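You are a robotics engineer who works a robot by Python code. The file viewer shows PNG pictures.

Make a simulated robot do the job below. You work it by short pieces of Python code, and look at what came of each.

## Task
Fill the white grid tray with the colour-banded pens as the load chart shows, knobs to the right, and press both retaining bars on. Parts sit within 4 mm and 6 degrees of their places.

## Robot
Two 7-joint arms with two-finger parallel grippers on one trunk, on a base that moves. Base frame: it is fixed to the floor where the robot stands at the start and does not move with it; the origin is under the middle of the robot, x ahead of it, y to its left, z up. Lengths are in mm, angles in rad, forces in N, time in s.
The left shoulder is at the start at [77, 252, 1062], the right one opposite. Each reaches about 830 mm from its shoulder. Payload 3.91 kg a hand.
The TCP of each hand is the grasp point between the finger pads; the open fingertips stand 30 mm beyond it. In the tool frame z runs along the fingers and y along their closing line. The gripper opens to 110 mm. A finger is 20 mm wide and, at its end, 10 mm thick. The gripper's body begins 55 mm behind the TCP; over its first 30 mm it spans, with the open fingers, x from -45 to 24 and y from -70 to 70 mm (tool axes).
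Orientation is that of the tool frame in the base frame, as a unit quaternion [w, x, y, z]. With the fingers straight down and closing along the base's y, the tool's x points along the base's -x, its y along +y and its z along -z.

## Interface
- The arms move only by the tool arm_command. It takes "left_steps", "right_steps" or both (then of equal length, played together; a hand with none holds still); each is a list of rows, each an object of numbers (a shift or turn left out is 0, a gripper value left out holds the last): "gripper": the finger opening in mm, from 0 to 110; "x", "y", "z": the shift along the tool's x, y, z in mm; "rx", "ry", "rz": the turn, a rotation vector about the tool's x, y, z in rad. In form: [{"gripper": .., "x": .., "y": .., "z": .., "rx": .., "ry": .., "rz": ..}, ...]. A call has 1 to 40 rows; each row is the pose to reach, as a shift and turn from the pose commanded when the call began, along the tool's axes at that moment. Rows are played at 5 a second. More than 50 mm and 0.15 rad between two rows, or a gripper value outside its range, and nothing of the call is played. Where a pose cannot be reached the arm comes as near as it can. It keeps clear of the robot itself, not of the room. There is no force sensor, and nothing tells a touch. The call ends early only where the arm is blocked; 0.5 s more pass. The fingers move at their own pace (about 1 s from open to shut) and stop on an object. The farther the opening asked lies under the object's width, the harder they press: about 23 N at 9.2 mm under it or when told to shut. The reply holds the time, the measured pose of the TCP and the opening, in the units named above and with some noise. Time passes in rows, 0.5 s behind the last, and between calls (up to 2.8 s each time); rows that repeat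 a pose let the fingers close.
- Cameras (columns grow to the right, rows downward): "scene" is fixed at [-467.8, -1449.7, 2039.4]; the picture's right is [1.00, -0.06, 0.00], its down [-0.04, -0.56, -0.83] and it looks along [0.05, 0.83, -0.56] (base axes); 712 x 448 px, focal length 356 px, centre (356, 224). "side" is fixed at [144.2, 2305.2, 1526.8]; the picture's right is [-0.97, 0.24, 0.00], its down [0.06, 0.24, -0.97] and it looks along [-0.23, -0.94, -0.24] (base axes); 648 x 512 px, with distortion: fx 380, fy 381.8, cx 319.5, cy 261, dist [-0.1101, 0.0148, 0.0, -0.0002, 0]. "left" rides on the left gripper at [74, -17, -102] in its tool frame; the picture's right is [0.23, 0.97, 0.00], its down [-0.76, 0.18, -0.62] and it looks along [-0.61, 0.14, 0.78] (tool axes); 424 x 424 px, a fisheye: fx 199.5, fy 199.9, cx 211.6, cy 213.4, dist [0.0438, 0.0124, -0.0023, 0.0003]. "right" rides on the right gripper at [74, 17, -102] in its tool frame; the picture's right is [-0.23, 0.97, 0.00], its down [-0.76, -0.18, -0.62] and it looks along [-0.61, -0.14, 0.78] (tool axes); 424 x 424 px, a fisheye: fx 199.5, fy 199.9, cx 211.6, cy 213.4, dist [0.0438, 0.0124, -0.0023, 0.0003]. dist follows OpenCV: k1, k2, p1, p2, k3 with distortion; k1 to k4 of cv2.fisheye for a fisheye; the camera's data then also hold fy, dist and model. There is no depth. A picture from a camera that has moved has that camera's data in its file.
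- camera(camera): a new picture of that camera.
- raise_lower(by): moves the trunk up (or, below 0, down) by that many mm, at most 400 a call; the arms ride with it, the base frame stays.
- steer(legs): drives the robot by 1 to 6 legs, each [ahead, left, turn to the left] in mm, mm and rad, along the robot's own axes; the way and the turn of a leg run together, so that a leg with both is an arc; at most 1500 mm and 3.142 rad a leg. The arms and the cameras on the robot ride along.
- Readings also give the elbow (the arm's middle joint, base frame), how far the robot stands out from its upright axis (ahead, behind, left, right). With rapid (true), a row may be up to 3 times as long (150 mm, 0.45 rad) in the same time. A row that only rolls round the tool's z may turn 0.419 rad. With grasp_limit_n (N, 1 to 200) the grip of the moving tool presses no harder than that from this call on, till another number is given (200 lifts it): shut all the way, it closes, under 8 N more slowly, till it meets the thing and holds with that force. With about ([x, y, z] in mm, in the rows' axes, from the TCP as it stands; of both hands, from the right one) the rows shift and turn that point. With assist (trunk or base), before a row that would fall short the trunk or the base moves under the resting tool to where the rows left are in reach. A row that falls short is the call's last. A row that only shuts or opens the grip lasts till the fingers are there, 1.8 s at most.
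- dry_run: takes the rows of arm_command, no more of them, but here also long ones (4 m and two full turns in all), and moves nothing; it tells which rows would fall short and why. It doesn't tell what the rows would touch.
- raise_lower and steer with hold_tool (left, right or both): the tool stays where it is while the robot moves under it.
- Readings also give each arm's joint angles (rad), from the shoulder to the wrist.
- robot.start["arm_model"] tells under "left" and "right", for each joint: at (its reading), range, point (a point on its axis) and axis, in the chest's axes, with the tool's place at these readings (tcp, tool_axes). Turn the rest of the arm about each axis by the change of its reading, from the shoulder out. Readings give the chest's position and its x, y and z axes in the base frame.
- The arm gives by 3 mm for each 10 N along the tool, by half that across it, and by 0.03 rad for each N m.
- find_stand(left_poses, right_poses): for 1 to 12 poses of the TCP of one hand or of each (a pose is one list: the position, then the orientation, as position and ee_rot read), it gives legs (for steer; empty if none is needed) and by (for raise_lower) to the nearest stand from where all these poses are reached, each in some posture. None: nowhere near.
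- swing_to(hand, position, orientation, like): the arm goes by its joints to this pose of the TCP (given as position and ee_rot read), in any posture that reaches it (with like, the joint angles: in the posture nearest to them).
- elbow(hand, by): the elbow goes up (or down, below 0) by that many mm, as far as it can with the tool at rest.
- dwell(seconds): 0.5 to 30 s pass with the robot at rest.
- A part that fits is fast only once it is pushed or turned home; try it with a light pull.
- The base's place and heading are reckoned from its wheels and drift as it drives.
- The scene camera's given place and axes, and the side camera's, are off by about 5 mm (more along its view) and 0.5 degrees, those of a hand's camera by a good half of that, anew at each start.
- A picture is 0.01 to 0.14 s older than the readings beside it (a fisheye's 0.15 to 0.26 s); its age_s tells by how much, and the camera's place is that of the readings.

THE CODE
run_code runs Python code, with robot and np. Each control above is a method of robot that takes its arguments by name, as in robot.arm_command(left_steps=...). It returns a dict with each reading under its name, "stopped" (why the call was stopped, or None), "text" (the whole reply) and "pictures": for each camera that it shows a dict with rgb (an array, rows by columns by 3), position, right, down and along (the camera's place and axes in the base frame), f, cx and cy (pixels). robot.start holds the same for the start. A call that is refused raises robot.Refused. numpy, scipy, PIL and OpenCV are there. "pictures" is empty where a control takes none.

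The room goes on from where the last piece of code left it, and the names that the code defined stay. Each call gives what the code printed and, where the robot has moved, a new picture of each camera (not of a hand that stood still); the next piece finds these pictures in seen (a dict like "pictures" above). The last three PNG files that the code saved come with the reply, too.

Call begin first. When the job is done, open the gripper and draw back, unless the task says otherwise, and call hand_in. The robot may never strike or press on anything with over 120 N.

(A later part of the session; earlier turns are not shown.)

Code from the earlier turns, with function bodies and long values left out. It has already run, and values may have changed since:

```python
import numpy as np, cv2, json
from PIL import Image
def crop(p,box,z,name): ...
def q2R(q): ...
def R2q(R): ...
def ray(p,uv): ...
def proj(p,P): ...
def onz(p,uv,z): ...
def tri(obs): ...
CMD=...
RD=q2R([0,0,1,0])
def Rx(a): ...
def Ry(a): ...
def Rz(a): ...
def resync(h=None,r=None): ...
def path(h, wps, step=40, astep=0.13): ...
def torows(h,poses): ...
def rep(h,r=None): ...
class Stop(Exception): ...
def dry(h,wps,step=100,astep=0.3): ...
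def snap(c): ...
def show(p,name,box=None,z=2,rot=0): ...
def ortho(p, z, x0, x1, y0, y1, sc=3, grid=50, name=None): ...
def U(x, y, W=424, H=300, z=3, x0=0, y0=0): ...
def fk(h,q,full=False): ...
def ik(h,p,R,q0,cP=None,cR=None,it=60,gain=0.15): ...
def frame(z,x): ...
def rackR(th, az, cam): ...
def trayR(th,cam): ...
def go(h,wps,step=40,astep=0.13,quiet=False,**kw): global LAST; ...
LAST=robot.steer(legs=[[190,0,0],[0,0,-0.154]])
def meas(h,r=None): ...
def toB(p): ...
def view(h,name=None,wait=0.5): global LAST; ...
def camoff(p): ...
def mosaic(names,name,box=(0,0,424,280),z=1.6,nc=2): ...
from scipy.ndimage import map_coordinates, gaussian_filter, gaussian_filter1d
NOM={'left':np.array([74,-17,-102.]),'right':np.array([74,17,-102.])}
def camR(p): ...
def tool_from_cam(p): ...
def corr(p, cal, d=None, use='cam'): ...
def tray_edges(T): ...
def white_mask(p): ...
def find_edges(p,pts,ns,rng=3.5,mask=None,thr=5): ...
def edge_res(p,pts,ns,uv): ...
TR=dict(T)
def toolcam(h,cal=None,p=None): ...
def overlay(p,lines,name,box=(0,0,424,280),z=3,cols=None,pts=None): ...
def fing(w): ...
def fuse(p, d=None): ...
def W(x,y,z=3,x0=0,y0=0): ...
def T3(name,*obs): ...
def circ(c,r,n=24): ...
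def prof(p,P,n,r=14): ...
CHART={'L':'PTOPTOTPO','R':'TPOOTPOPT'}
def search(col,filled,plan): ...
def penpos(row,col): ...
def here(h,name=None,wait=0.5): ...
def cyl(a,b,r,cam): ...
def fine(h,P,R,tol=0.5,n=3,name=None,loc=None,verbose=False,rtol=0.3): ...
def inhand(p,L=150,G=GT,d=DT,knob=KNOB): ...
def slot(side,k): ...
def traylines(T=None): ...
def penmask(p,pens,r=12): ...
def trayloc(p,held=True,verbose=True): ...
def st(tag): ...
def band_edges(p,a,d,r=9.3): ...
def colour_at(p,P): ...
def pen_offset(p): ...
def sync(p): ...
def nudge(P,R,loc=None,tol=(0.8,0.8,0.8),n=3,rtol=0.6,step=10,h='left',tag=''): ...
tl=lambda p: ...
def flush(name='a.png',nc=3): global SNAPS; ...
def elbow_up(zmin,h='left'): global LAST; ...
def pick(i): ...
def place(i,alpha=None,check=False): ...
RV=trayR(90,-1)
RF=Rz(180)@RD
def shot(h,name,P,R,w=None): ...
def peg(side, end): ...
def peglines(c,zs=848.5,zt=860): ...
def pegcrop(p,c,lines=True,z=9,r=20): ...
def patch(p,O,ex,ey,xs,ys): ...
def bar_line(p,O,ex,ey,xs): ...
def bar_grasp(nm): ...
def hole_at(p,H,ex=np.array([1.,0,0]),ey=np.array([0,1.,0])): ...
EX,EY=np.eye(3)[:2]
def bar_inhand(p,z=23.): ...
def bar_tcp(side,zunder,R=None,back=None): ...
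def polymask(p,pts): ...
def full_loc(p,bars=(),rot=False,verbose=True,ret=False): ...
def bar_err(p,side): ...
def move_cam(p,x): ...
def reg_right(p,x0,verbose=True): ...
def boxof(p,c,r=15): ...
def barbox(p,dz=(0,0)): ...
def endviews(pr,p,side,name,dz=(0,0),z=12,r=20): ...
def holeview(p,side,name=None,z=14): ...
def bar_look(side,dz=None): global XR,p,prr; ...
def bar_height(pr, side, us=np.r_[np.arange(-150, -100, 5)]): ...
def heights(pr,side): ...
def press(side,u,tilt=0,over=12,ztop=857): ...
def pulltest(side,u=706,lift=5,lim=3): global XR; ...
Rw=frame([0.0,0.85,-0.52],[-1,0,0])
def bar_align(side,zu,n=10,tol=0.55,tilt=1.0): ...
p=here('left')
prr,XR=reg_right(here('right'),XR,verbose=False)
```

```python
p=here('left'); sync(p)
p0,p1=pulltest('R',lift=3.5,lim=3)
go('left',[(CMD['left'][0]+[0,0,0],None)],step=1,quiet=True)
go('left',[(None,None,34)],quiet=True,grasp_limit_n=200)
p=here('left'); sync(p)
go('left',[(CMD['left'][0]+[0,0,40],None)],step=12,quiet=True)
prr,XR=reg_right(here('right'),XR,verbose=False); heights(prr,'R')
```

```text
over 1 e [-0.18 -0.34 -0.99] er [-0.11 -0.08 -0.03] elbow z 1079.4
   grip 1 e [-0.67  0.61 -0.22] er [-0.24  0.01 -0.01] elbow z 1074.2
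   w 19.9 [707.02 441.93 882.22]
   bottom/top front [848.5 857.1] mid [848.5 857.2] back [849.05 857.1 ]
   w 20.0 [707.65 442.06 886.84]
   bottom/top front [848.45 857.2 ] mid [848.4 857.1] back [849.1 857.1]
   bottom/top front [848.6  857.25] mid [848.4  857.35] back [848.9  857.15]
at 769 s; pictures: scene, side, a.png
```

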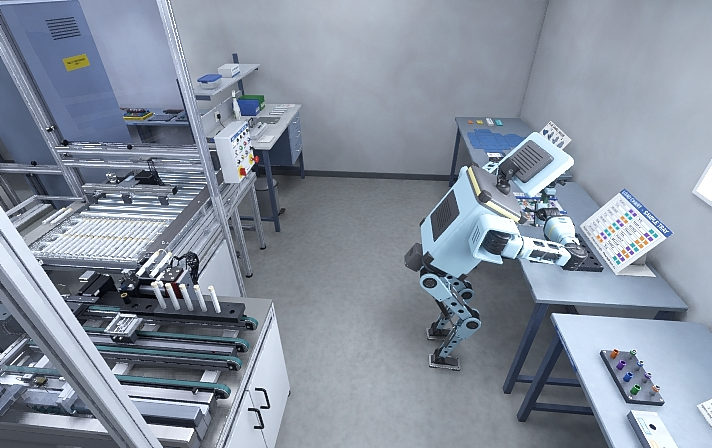

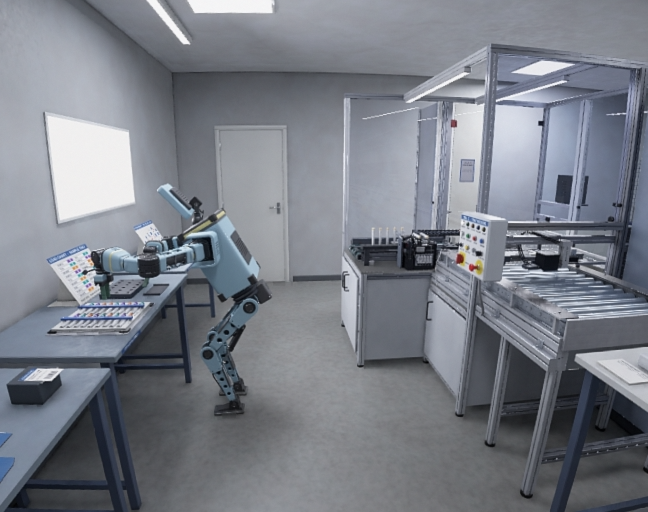

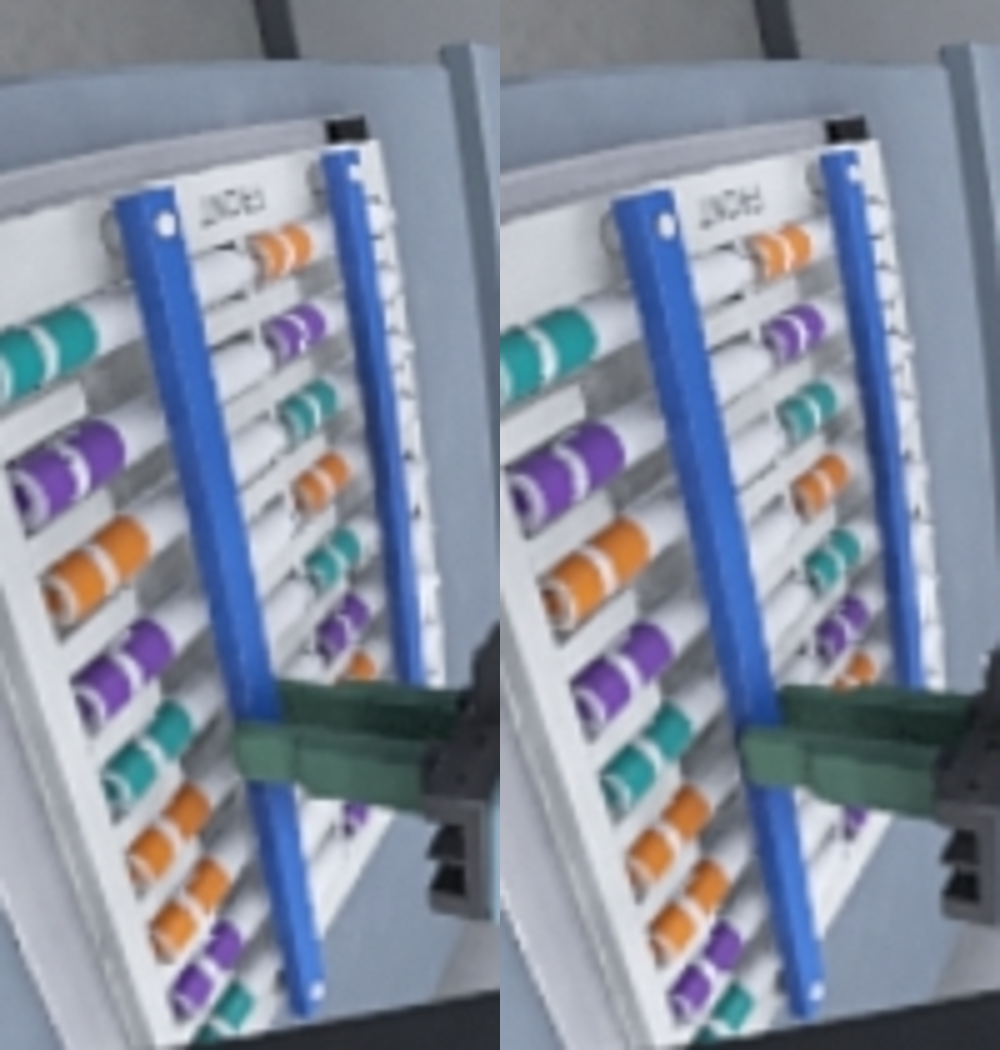

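```python
p=here('left'); sync(p)
go('left',[([720,520,990],RF)],quiet=True)
pr=here('right'); sync(pr)
def lookpose(cam,az,el,h='right'):
    a,e=np.radians(az),np.radians(el); z=[np.cos(a)*np.cos(e),np.sin(a)*np.cos(e),-np.sin(e)]
    R=frame(z,[0,0,-1]); return np.array(cam)-R@NOM[h],R
for cam,az,el in (([470,340,885],60,18),([490,320,880],72,18)):
    P,R=lookpose(cam,az,el); print(P,'wrist',P-190*R[:,2])
    dry('right',[([585,240,1000],Rw),(P+[0,-60,50],R),(P,R)],step=50,astep=0.15)
```

```text
[544.66 435.31 923.86] wrist [454.31 278.82 982.57]
right hand would fall short: row 10, 11, 12, 13 (row 10: the arm would meet the robot's body; short by 4.0 mm and 0.052 rad; no clear posture reaches the last pose from here; it does with the base 0.0 mm ahead and 100.0 to the left; with assist the robot looks for a place from which the rows are in reach)
[543.21 428.75 918.86] wrist [487.37 256.9  977.57]
right hand would fall short: row 12, 13 (row 12: the arm would meet the robot's body; short by 20.0 mm and 0.0 rad; no clear posture reaches the last pose from here; it does with the base 71.0 mm ahead and 71.0 to the left; with assist the robot looks for a place from which the rows are in reach)
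at 771 s; pictures: scene, left, side
```

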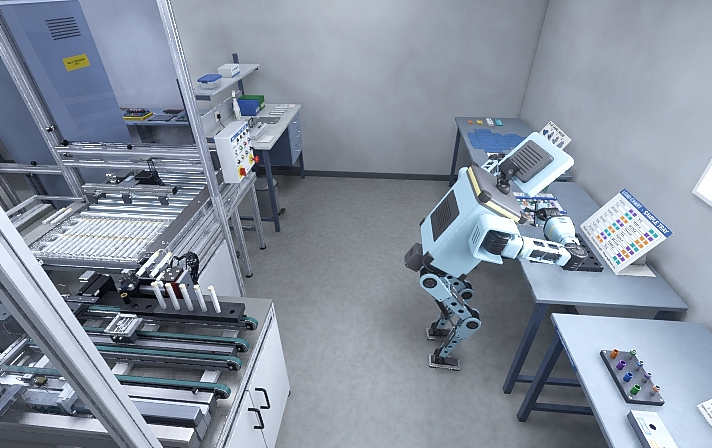

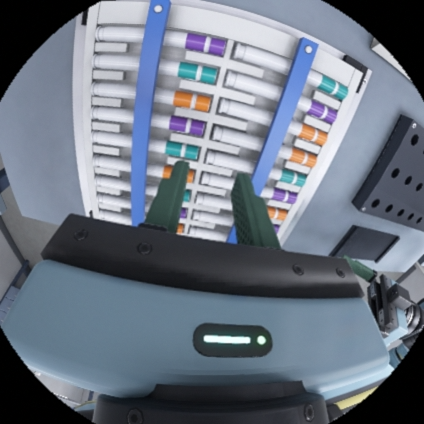

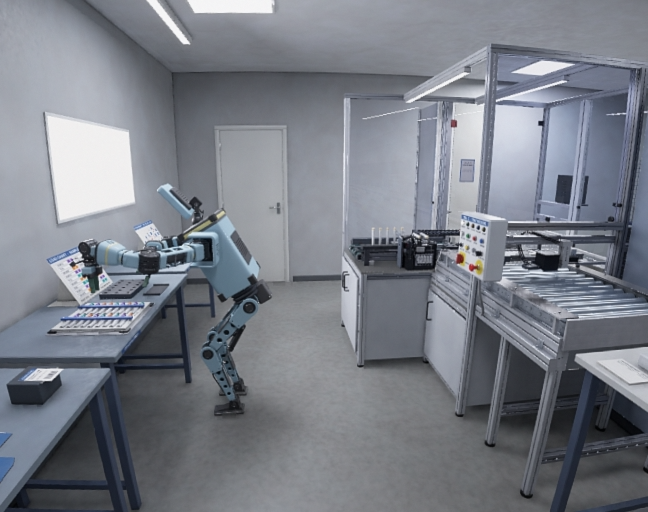

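```python
P,R=lookpose([545,285,882],90,20); print(P,'wrist',P-190*R[:,2])
w=[([585,250,1010],Rw),(P+[0,-80,70],R),(P+[0,0,25],R),(P,R)]
r=dry('right',w,step=50,astep=0.15)
if 'every row' in r['text']:
    go('right',w[:3],step=30); 
    pr=here('right'); sync(pr); go('right',w[3:],step=10)
    pr=here('right','low1'); sync(pr)
    uv=proj(pr,peg('R',-1)+[0,0,850])[0].astype(int); print(uv)
    overlay(pr,[],'a.png',(uv[0]-45,uv[1]-30,uv[0]+45,uv[1]+30),14)
```

```text
[562.   406.16 916.65] wrist [562.   227.62 981.64]
right hand would fall short: row 15, 16 (row 15: the arm would meet the robot's body; short by 24.0 mm and 0.0 rad; no clear posture reaches the last pose from here; it does with the base 71.0 mm ahead and 71.0 to the left; with assist the robot looks for a place from which the rows are in reach)
at 771 s; pictures: scene, side
```

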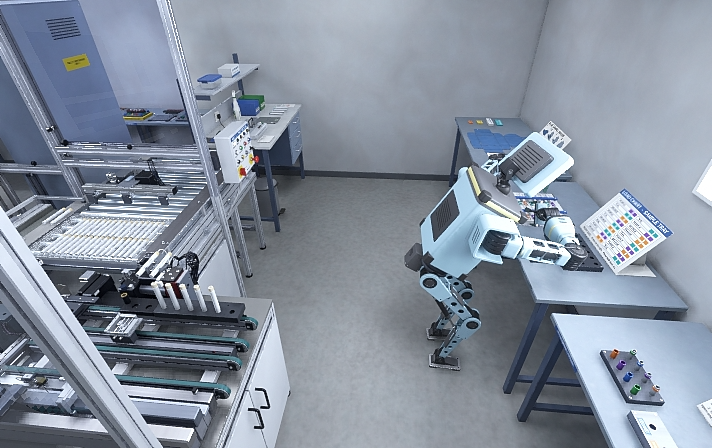

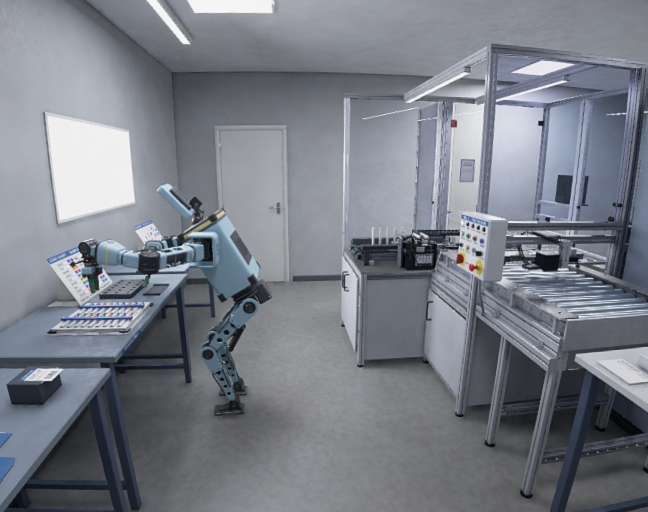

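```python
P,R=lookpose([555,243,880],90,20); print(P,'wrist',P-190*R[:,2])
w=[([585,250,1010],Rw),(P+[0,-60,80],R),(P+[0,0,30],R),(P,R)]
r=dry('right',w,step=50,astep=0.15)
if 'every row' in r['text']:
    go('right',w[:3],step=30); 
    pr=here('right'); sync(pr); go('right',w[3:],step=10)
    pr=here('right','low1'); sync(pr)
    uv=proj(pr,peg('R',-1)+[0,0,850])[0].astype(int); print(uv)
    overlay(pr,[],'a.png',(uv[0]-45,uv[1]-30,uv[0]+45,uv[1]+30),14)
    show(pr,'b.png',(60,40,424,260),3.5,180)
```

```text
[572.   364.16 914.65] wrist [572.   185.62 979.64]
every row is in reach
right pos [571.43 363.4  941.5 ] err [-0.57 -0.76 -3.15] rerr [-0.2  -0.06 -0.04] w 109.9 q [ 2.06 -0.26 -1.83  1.37 -2.09  0.11 -2.58] elb [536.7, -197.0, 1083.2] stop None
right pos [572.21 363.62 912.9 ] err [ 0.21 -0.54 -1.75] rerr [ 0.14 -0.07  0.43] w 109.9 q [ 2.   -0.27 -1.87  1.33 -2.12  0.07 -2.6 ] elb [531.5, -194.0, 1063.8] stop None
[249 112]
at 777 s; pictures: scene, right, side, a.png, b.png
```

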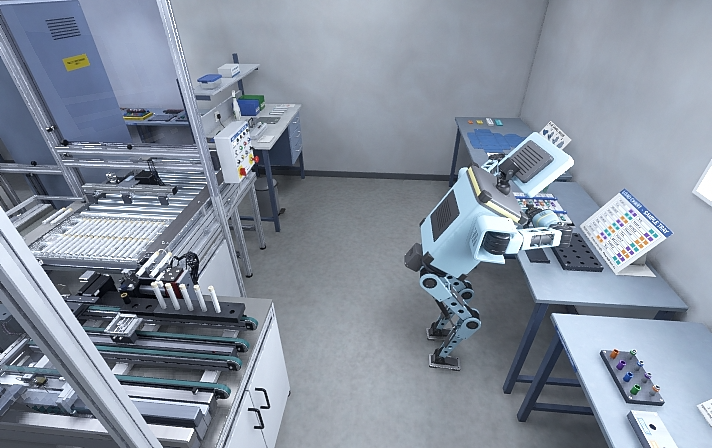

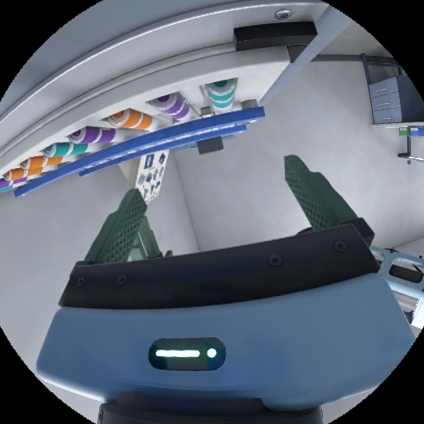

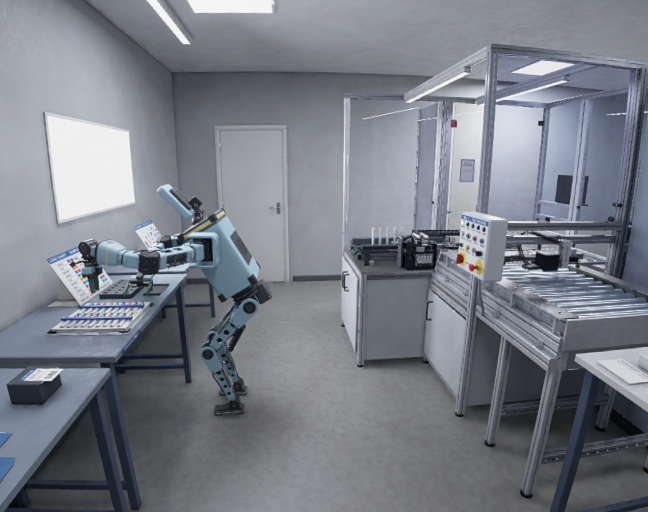

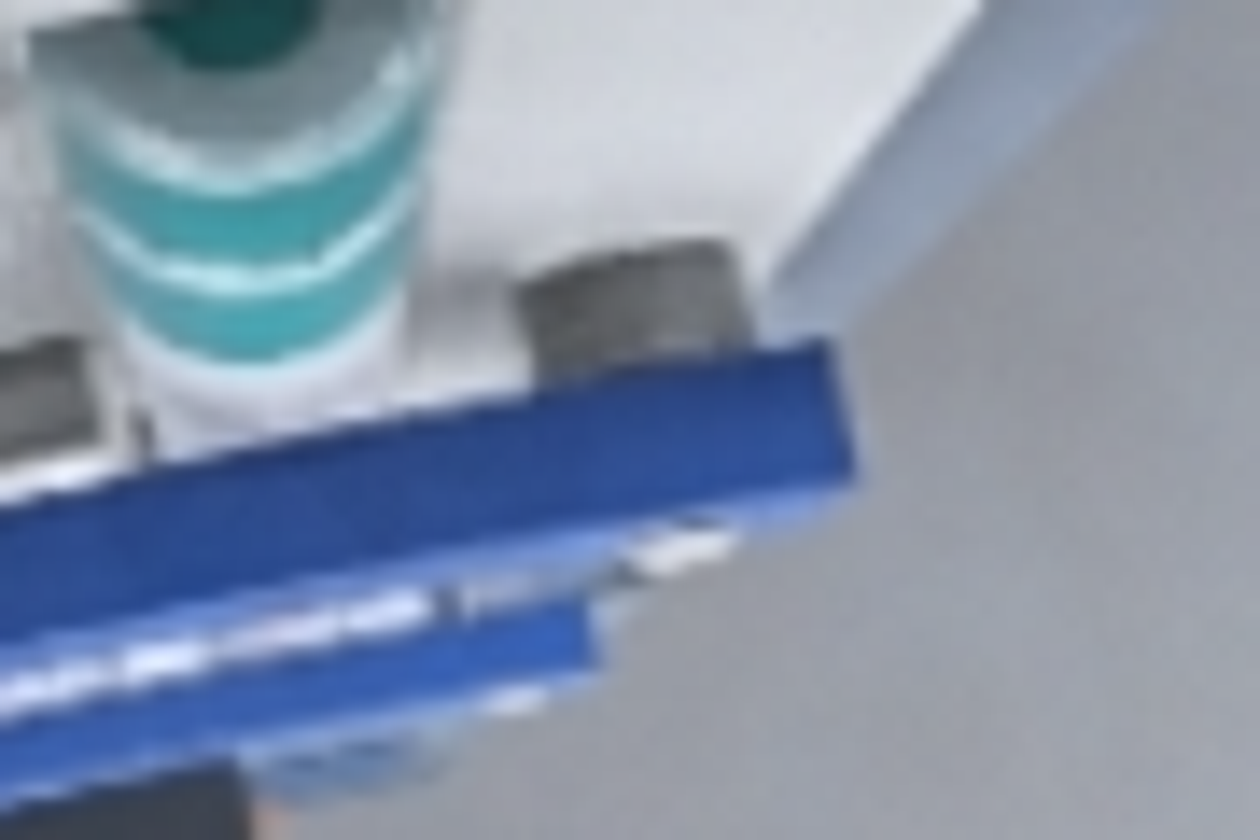

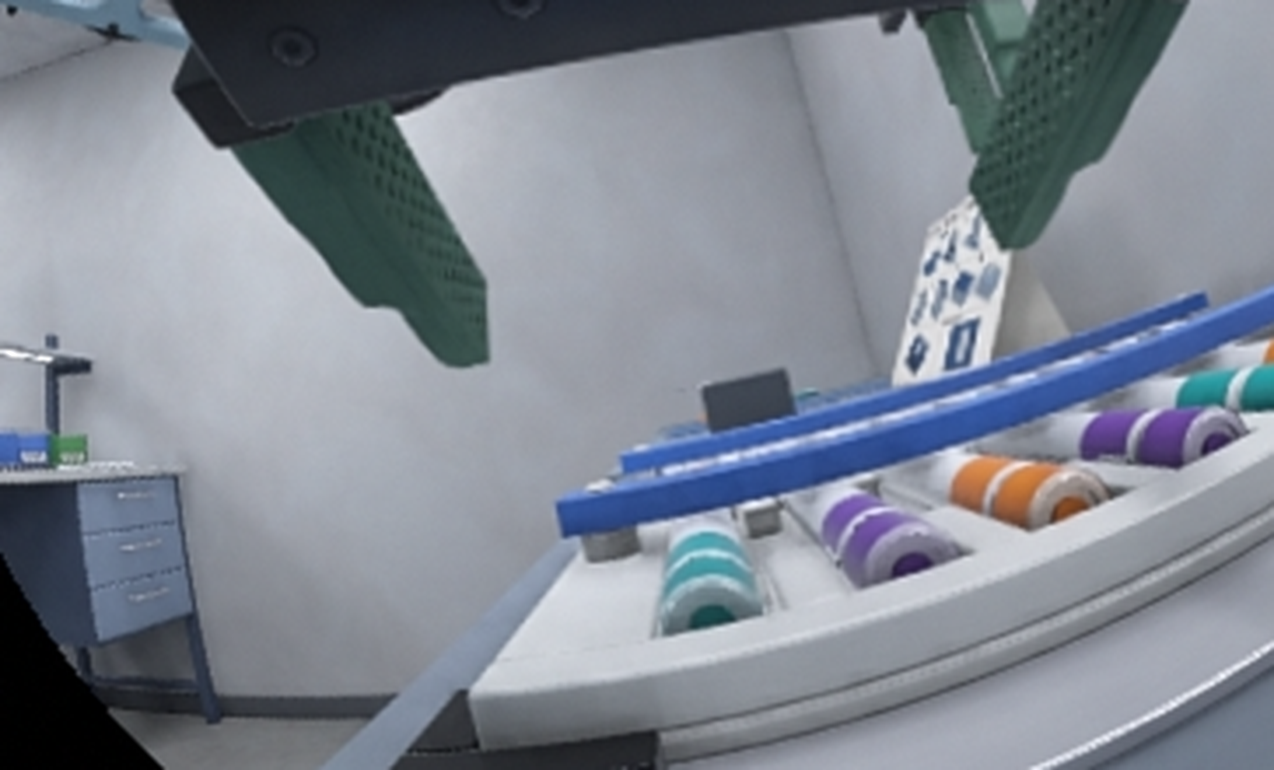

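```python
go('right',[(CMD['right'][0]+[0,-60,8],None)],step=20)
pr=here('right'); sync(pr)
def edge_z(pr,side,us):
    out=[]; im=pr['rgb'].astype(float); C=im[...,2]-im[...,0]
    for u in us:
        c=(peg(side,1)+peg(side,-1))/2+[u,-10,0]; zs=np.arange(840,862,0.05)
        uv=proj(pr,c+zs[:,None]*np.array([0,0,1.])); v=map_coordinates(C,[uv[:,1],uv[:,0]],order=3)
        g=np.gradient(gaussian_filter1d(v,10)); out.append(zs[g.argmax()])
    return np.mean(np.sort(out)[len(us)//4:-len(us)//4])
def barz(side='R'):
    pr=here('right',wait=0)
    q=move_cam(pr,np.r_[XR[:3]*0,0,0,0])
    return np.array([edge_z(q,side,np.arange(-165,-115,2)),edge_z(q,side,np.arange(-70,-20,2)),edge_z(q,side,np.arange(60,110,2))])
fl=lambda p:full_loc(p,verbose=False)
def gauge(side='R',lim=12,steps=(1,1,1,1),u=689):
    c=(peg(side,1)+peg(side,-1))/2; P=np.array([u,c[1],881.5]); R=Rz(TR['yaw'])@RF
    P0=CMD['left'][0]
    go('left',[(np.r_[P0[:2],max(P0[2],915)],None,34),(P+[0,0,30],R),(P+[0,0,14],R)],step=30,quiet=True)
    nudge(P+[0,0,14],R,loc=fl,tol=(2,1.5,2.5),rtol=0.5,tag='over')
    go('left',[(P,None)],step=5,quiet=True); p=nudge(P,R,loc=fl,tol=(2,0.6,0.9),rtol=1.0,tag='grip')
    b0=barz(side)
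    go('left',[(None,None,0),(None,None,0)],quiet=True,grasp_limit_n=lim); robot.dwell(seconds=1.5)
    p0=fl(here('left')); print('   w',p0['w'],p0['tool'][0],'bar',b0,'moved',barz(side)-b0)
    tot=0
    for d in steps:
        tot+=d; go('left',[(CMD['left'][0]+[0,0,d],None)],step=0.5,quiet=True)
        p1=fl(here('left')); b=barz(side)-b0; print('   asked %.1f hand %.2f'%(tot,p1['tool'][0][2]-p0['tool'][0][2]),'bar',b,'w',p1['w'])
        if b.mean()>1.8: break
    go('left',[(CMD['left'][0]-[0,0,tot-0.5],None)],step=1,quiet=True)
    go('left',[(None,None,34)],quiet=True,grasp_limit_n=200)
    p=here('left'); sync(p); go('left',[(CMD['left'][0]+[0,0,35],None)],step=12,quiet=True); robot.dwell(seconds=.5); print('   after',barz(side)-b0)
print(barz(),barz())
gauge()
```

```text
right pos [572.58 303.06 920.4 ] err [ 0.3  -0.22 -0.9 ] rerr [ 0.08 -0.05  0.04] w 109.9 q [ 1.96 -0.06 -1.78  1.58 -2.21  0.17 -2.62] elb [537.4, -263.8, 1049.6] stop None
[847.18 847.5  842.75] [847.17 847.47 842.79]
   over 0 e [-1.78  1.47  1.42] er [0.04 0.1  0.  ] elbow z 1077.9
   grip 1 e [-0.1  -0.25  0.25] er [ 0.07 -0.03  0.  ] elbow z 1072.6
   w 19.3 [689.11 442.2  881.28] bar [847.22 847.48 842.81] moved [-0.02  0.   -0.05]
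   asked 1.0 hand -0.11 bar [-0.05 -0.03  0.47] w 19.3
   asked 2.0 hand -0.08 bar [-0.17 -0.05  0.45] w 19.3
   asked 3.0 hand 0.05 bar [0.49 0.05 0.61] w 19.3
   asked 4.0 hand 0.09 bar [0.35 0.36 0.3 ] w 19.3
   after [-0.15 -0.1  -0.15]
at 795 s; pictures: scene, right, left, side
```

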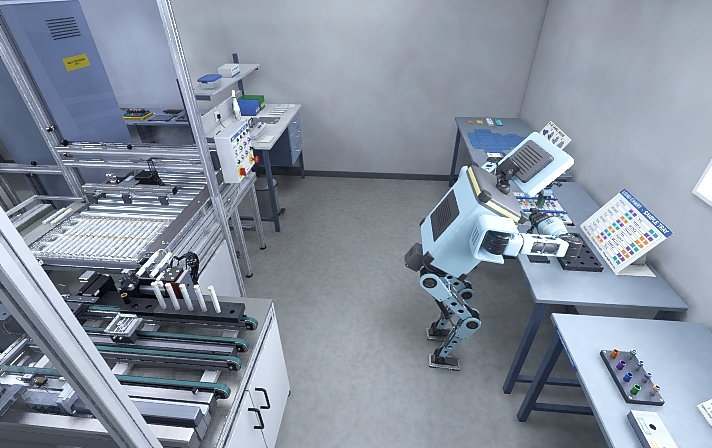

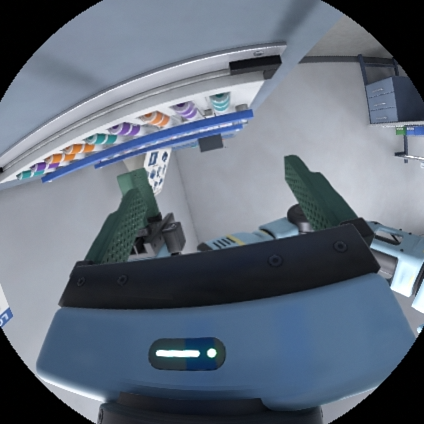

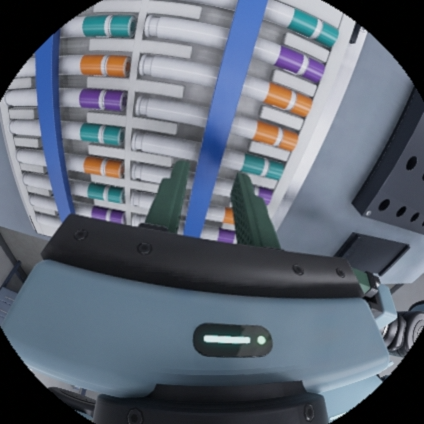

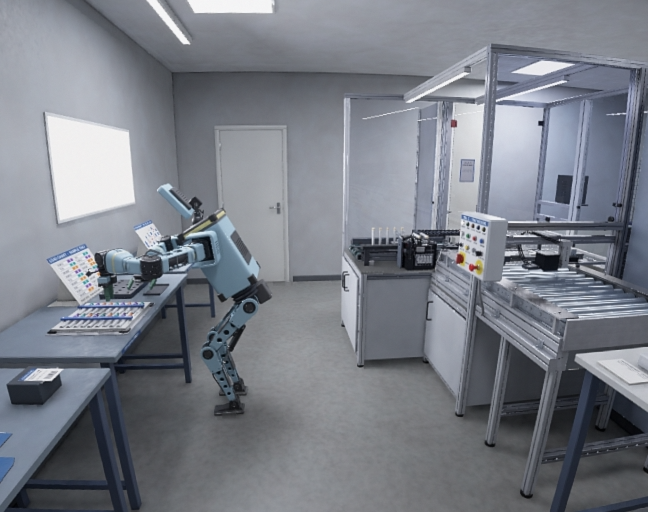

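```python
def midpress(side,steps,up,u=689):
    c=(peg(side,1)+peg(side,-1))/2; P=np.array([u,c[1],887.3]); R=Rz(TR['yaw'])@RF
    P0=CMD['left'][0]
    go('left',[(np.r_[P0[:2],max(P0[2],915)],None,0),(P+[0,0,30],R),(P+[0,0,8],R)],step=30,quiet=True)
    p=nudge(P+[0,0,8],R,loc=fl,tol=(2,1.2,2),rtol=0.7,tag='over'); b0=barz(side)
    tot=0
    for o in steps:
        go('left',[(P-[0,0,o],None)],step=2,quiet=True); p=fl(here('left'))
        print('   over',o,'hand',p['tool'][0]-P,'bar',barz(side)-b0)
    go('left',[(P+[0,0,up],None)],step=4,quiet=True); p=fl(here('left')); print('   up',up,'hand',p['tool'][0]-P,'bar',barz(side)-b0); sync(p)
midpress('R',(0,3,6,9,12),8)
```

```text
over 0 e [1.35 1.06 1.18] er [ 0.03  0.   -0.07] elbow z 1080.0
   over 0 hand [0.23 0.54 0.82] bar [-0.    0.12  0.01]
   over 3 hand [0.25 0.52 0.79] bar [ 0.25  0.05 -0.16]
   over 6 hand [0.28 0.52 0.8 ] bar [ 0.25  0.07 -0.11]
   over 9 hand [0.2  0.58 0.83] bar [-0.03 -0.27 -0.25]
   over 12 hand [0.25 0.58 0.78] bar [0.01 0.1  0.19]
   up 8 hand [0.3  0.88 6.57] bar [ 0.03 -0.09 -0.12]
at 805 s; pictures: scene, left, side
```

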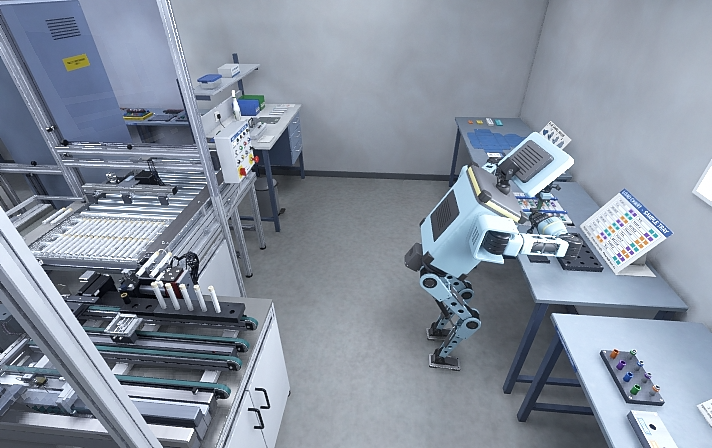

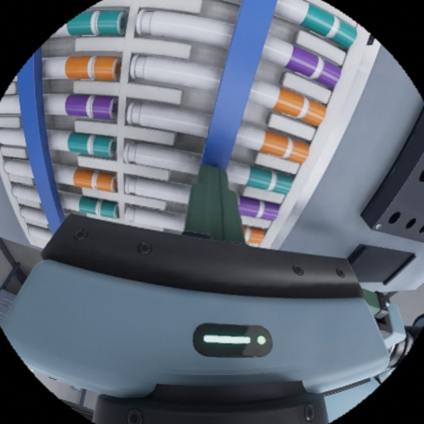

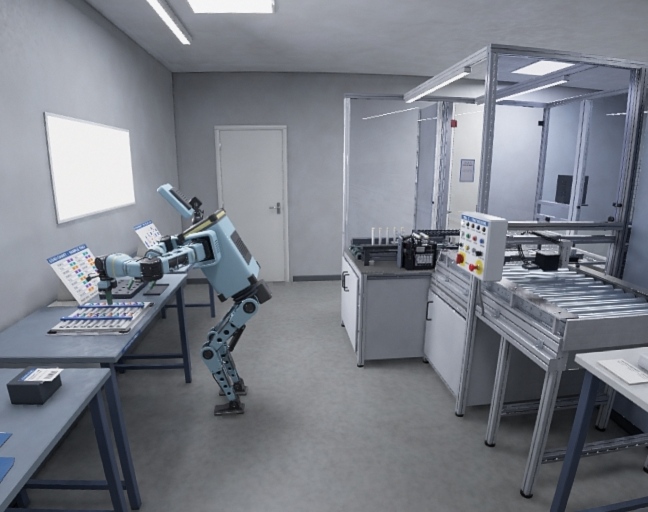

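```python
print('R'); gauge('R',steps=(1,1,1))
print('L'); gauge('L',steps=(1,1,1))
```

```text
R
   over 0 e [ 0.48 -1.15 -0.17] er [-0.03 -0.08 -0.09] elbow z 1078.8
   grip 1 e [-0.77 -0.05 -0.02] er [-0.04 -0.03  0.03] elbow z 1073.4
   w 19.5 [689.67 442.1  880.78] bar [847.25 847.4  842.58] moved [0.03 0.04 0.04]
   asked 1.0 hand 0.03 bar [-0.65 -0.6   0.11] w 19.5
   asked 2.0 hand 0.08 bar [-0.7  -0.68  0.04] w 19.5
   asked 3.0 hand 0.10 bar [0.11 0.11 0.31] w 19.5
   after [-0.63 -0.57  0.12]
L
   over 0 e [ 0.95 -0.22  1.07] er [0.17 0.01 0.45] elbow z 1082.4
   grip 1 e [-0.25 -0.48  0.7 ] er [ 0.15 -0.05  0.44] elbow z 1078.2
   w 19.4 [689.28 604.08 880.93] bar [846.06 846.65 847.03] moved [-0.01 -0.04 -0.02]
   asked 1.0 hand -0.02 bar [-0.07 -0.05  0.06] w 19.4
   asked 2.0 hand 0.39 bar [1.51 1.3  1.39] w 19.5
   asked 3.0 hand 0.29 bar [1.56 1.34 1.42] w 19.5
   after [0.17 0.03 0.1 ]
at 837 s; pictures: scene, left, side
```

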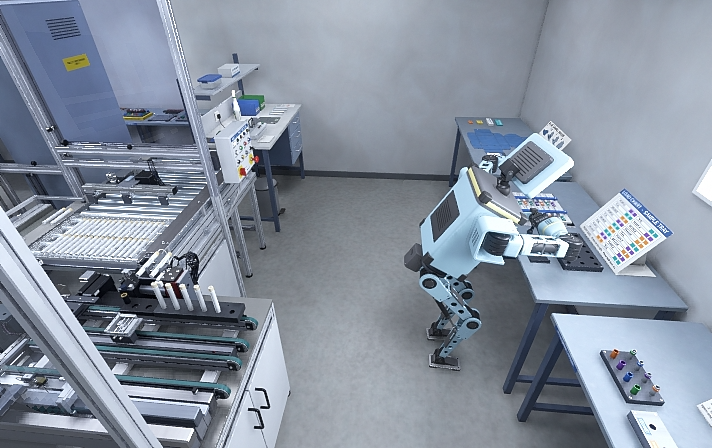

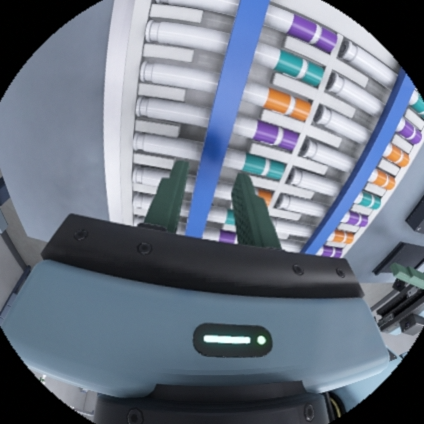

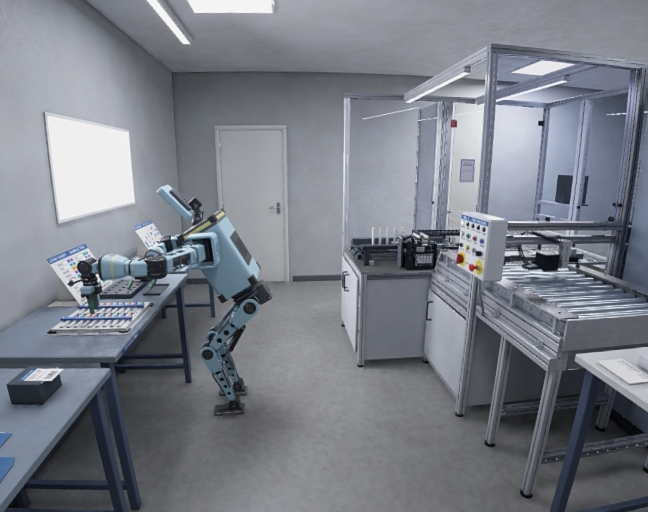

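```python
p0=fl(here('left')); sync(p0)
for i in range(3):
    go('left',[(CMD['left'][0]+[0,0,1],None)],step=0.5,quiet=True); p1=fl(here('left')); print('air asked',i+1,'hand %.2f'%(p1['tool'][0][2]-p0['tool'][0][2]))
sync(p1)
pr=here('right'); sync(pr)
go('right',[(CMD['right'][0]+[0,-30,80],None),([585,240,990],Rw),([585,240,955],Rw)],step=25)
pr=here('right'); sync(pr); prr,XR=reg_right(pr,XR); prr,XR=reg_right(pr,XR)
def press2(side,u,tilt=0,over=13):
    R=Ry(-tilt)@RF; edge=np.array([-10. if tilt>0 else 0,0,30])
    c=(peg(side,1)+peg(side,-1))/2; P=np.array([u,c[1],858.])-R@edge
    P0=CMD['left'][0]
    go('left',[(np.r_[P0[:2],max(P0[2],P[2]+30)],None,0),(P+[0,0,30],R),(P+[0,0,10],R)],step=30,quiet=True)
    nudge(P+[0,0,10],R,loc=fl,tol=(1.5,1.5,2.5),rtol=1.0,tag='over')
    go('left',[(P-[0,0,over],None)],step=2.5,quiet=True); p=fl(here('left',wait=1)); print('   pressed',side,round(u),p['tool'][0]-P)
    go('left',[(P+[0,0,30],None)],step=6,quiet=True); sync(here('left'))
for side in 'LR':
    press2(side,689); press2(side,peg(side,-1)[0]+19); press2(side,peg(side,1)[0]-27,15)
go('left',[([720,520,990],RF,110)],quiet=True)
prr,XR=reg_right(here('right'),XR,verbose=False); heights(prr,'R'); heights(prr,'L')
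```

```text
air asked 1 hand 0.03
air asked 2 hand 1.02
air asked 3 hand 2.33
right pos [584.73 240.89 957.4 ] err [-0.27  0.89  2.4 ] rerr [ 0.1  -0.14 -0.09] w 109.9 q [ 1.87  0.09 -1.46  1.74 -1.85  0.67 -1.49] elb [531.5, -310.7, 1024.6] stop None
   right [ 1.22  3.26 -2.38 -0.08 -0.22 -0.42] 79 0.17145545151923194
   right [ 1.13  3.37 -2.55 -0.08 -0.25 -0.42] 79 0.168783238093978
   over 0 e [0.96 0.03 0.21] er [ 0.33  0.11 -0.13] elbow z 1086.4
   pressed L 689 [0.65 0.69 0.21]
   over 0 e [0.7  1.16 1.86] er [ 0.14  0.12 -0.15] elbow z 1100.6
   pressed L 546 [ 0.58 -0.04  0.  ]
   over 0 e [0.27 1.33 1.64] er [-0.24 -0.03  0.03] elbow z 1078.9
   pressed L 824 [-0.1  -1.84 -0.35]
   over 1 e [ 0.61  0.06 -0.57] er [-0.1   0.27  0.04] elbow z 1080.9
   pressed R 689 [0.74 1.31 0.31]
   over 1 e [-0.63  0.24 -0.45] er [0.35 0.   0.05] elbow z 1093.6
   pressed R 546 [2.63 0.42 0.14]
   over 1 e [ 0.07 -0.87 -0.52] er [-0.14 -0.22  0.12] elbow z 1074.3
   pressed R 824 [ 1.55  1.07 -0.3 ]
   bottom/top front [848.4 857. ] mid [848.45 857.1 ] back [848.6  857.35]
   bottom/top front [847.05 855.9 ] mid [847.4 856.3] back [848.45 856.6 ]
at 900 s; pictures: scene, right, left, side
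```

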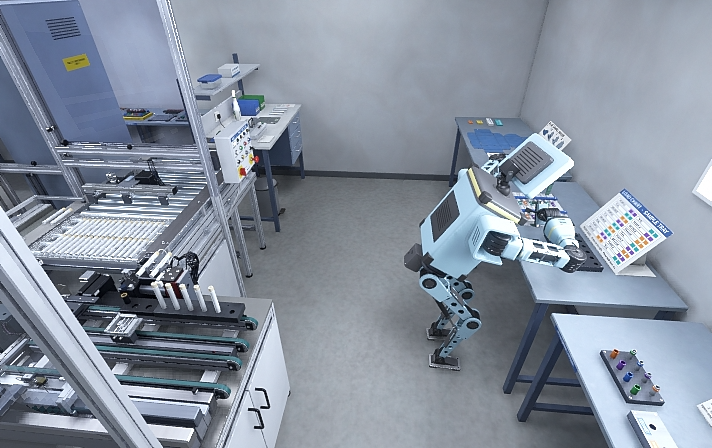

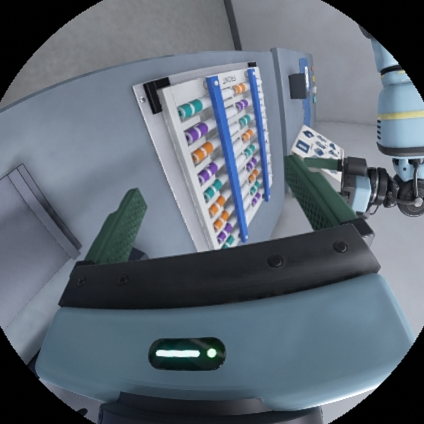

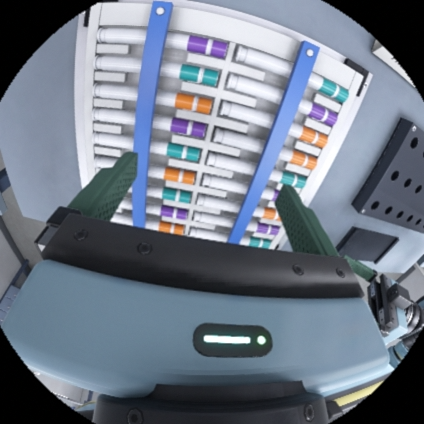

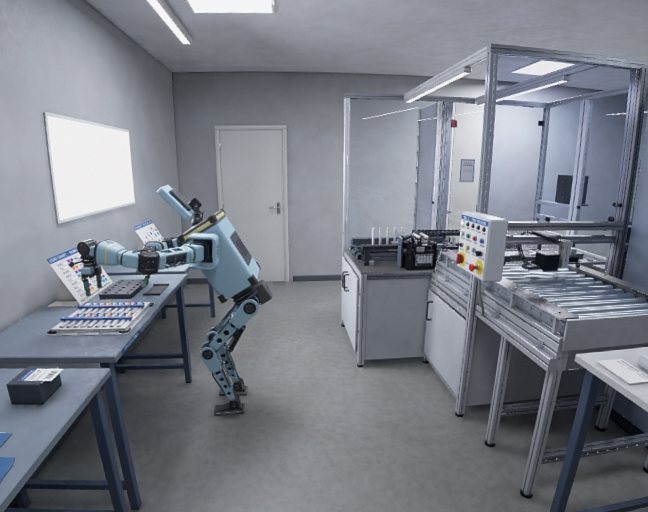

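```python
pr=here('right'); sync(pr)
go('right',[([590,100,1050],frame([0.2,0.8,-0.5],[-1,0,0])),([590,-150,1140],frame([0.25,0.4,-0.85],[-1,0,0])),([520,-310,1120],Ry(-10)@RD)],quiet=True)
p=here('left'); sync(p)
go('left',[([689,490,985],RV,110)],quiet=True); pa=full_loc(here('left','E1'))
go('left',[([689,650,985],RV)],quiet=True); pb=full_loc(here('left','E2'))
ia=ortho(pa,846,500,880,335,523,3,grid=0); ib=ortho(pb,846,500,880,523,711,3,grid=0)
Image.fromarray(np.hstack([ib,ia])).save('a.png')
for side,p in (('L',pb),('R',pa)):
    print(side,''.join(colour_at(p,slot(side,k)+[0,-42,9])[0] for k in range(9)),CHART[side])
    out=[]
    for k in range(9):
        c=slot(side,k); e=band_edges(p,c-[0,75,0],np.array([0,1.,0]))[0]
        us=np.arange(-15,15,0.1); I,_=patch(p,c+[0,-66,0],EX,EY,us,np.arange(-3,3.1,1)); sat=(I.max(2)-I.min(2)).mean(1); m=us[sat>sat.max()/2]
        out.append((round(float(m.mean()),1),round(float(np.mean(e[1:]-[15.7,21,41.8])),1)))
    print('  offsets across/along',out)
```

```text
loc [-0.72 -1.33 -1.51  0.  ] n u/v 86 64 res 0.15
   loc [ 0.28  0.88 -0.61  0.01] n u/v 88 56 res 0.18
L PTOPTOTPO PTOPTOTPO
  offsets across/along [(-0.4, -0.3), (-0.8, 1.4), (-1.5, 0.6), (1.3, 1.1), (1.2, 1.5), (-2.0, 0.9), (-2.0, 0.5), (-1.7, 0.6), (-1.8, 0.9)]
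R TPOOTPOPT TPOOTPOPT
  offsets across/along [(1.2, 0.2), (-0.1, 1.5), (0.3, 0.8), (-1.7, 0.0), (-1.8, 1.4), (-0.1, 0.5), (-1.9, 2.0), (-0.6, 0.9), (-2.0, 1.6)]
at 911 s; pictures: scene, right, left, side, a.png
```

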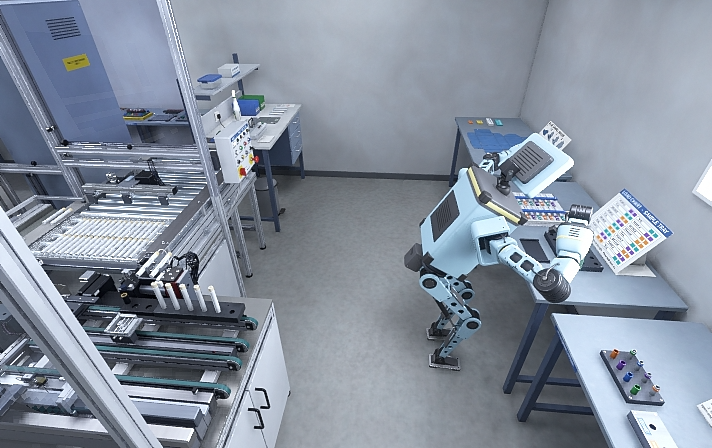

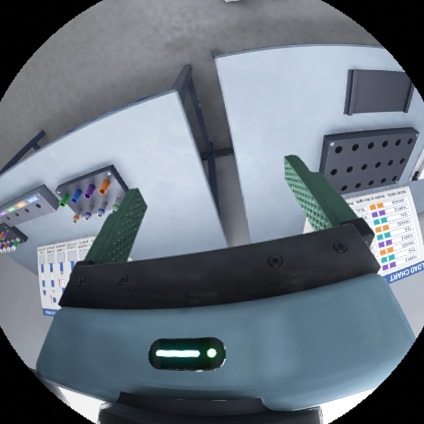

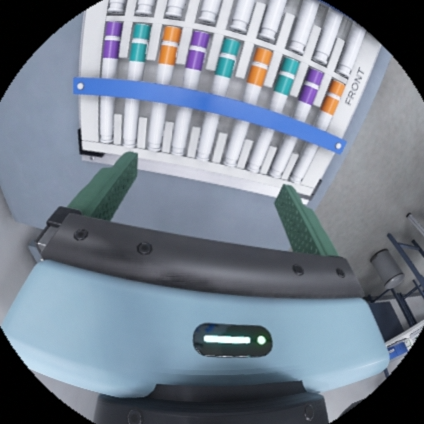

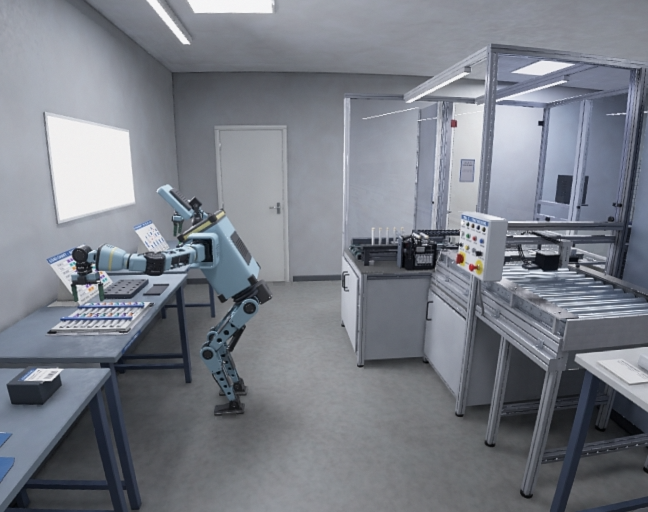

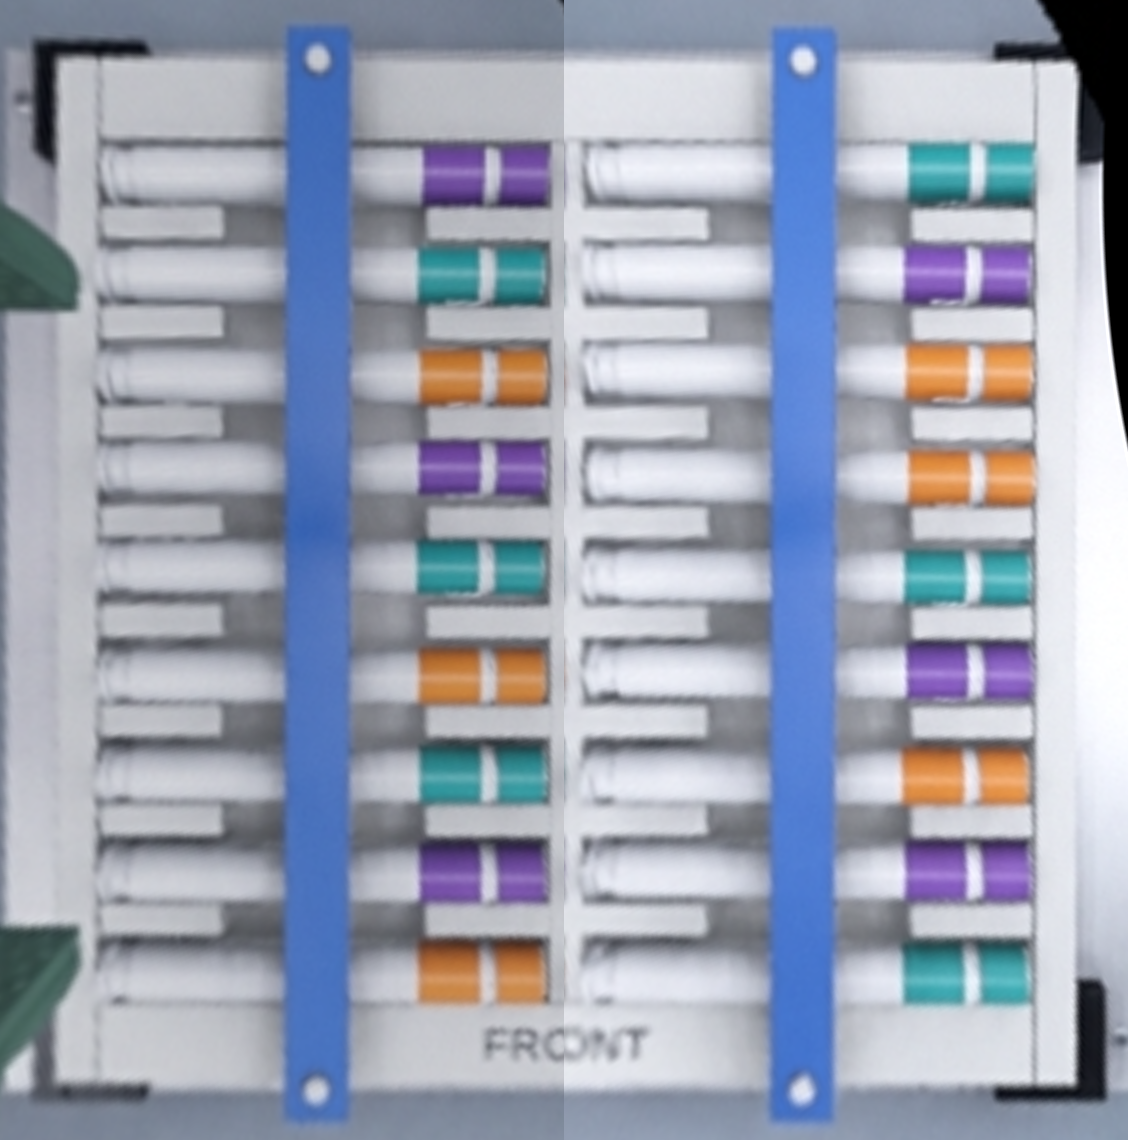

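```python
go('left',[([640,450,1080],RV,110),([600,250,1130],Ry(-25)@Rz(20)@RD)],step=35)
p=here('left'); show(p,'a.png',(0,0,424,280),3,180)
go('left',[([540,380,1130],Ry(-10)@Rz(30)@RD)],step=35)
print(LAST['left_gripper_width'],LAST['right_gripper_width'])
```

```text
left pos [ 597.85  245.05 1131.7 ] err [-2.15 -4.95  1.7 ] rerr [ 0.24 -0.11  0.03] w 110.0 q [ 2.54  0.93 -1.32  2.21 -1.42  1.77 -1.49] elb [518.7, 451.6, 1194.9] stop None
left pos [ 537.29  375.42 1129.3 ] err [-2.71 -4.58 -0.7 ] rerr [-0.08 -0.49  0.08] w 110.0 q [ 2.56  1.29 -1.28  2.17 -1.17  1.97 -1.64] elb [436.3, 528.9, 1156.7] stop None
110.0 109.9
at 916 s; pictures: scene, left, side, a.png
```

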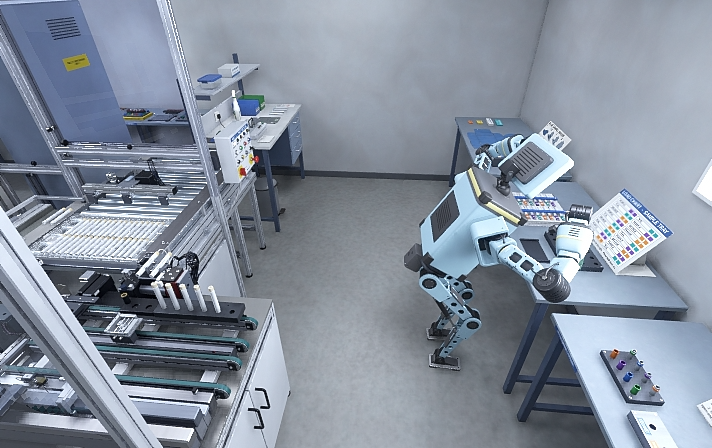

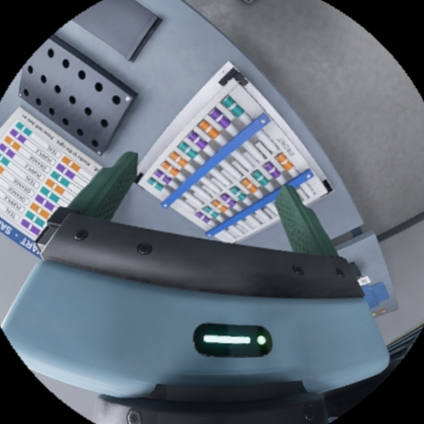

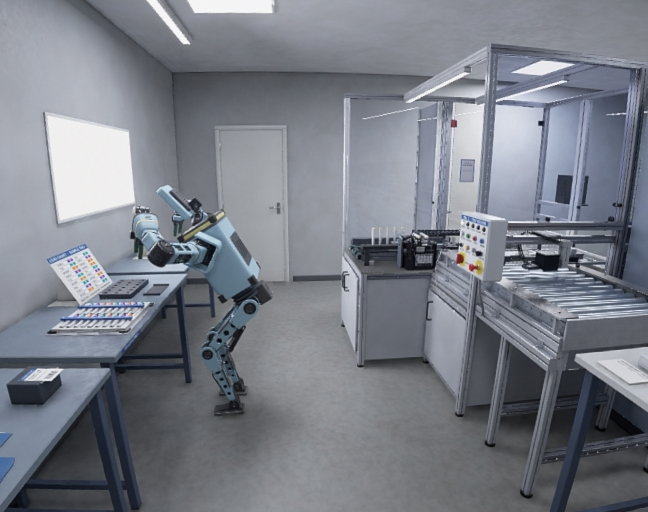

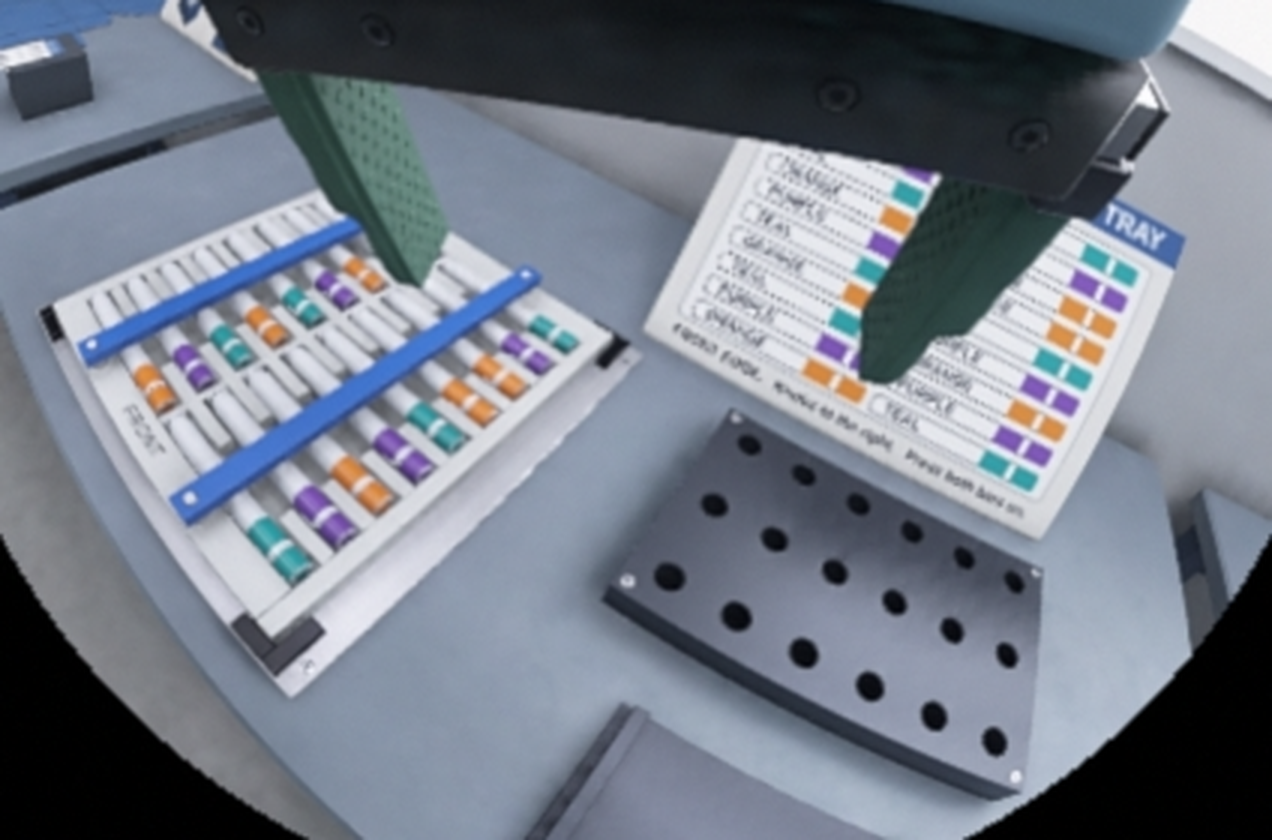

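Request:
hand_in()

```text
Handed in.
```

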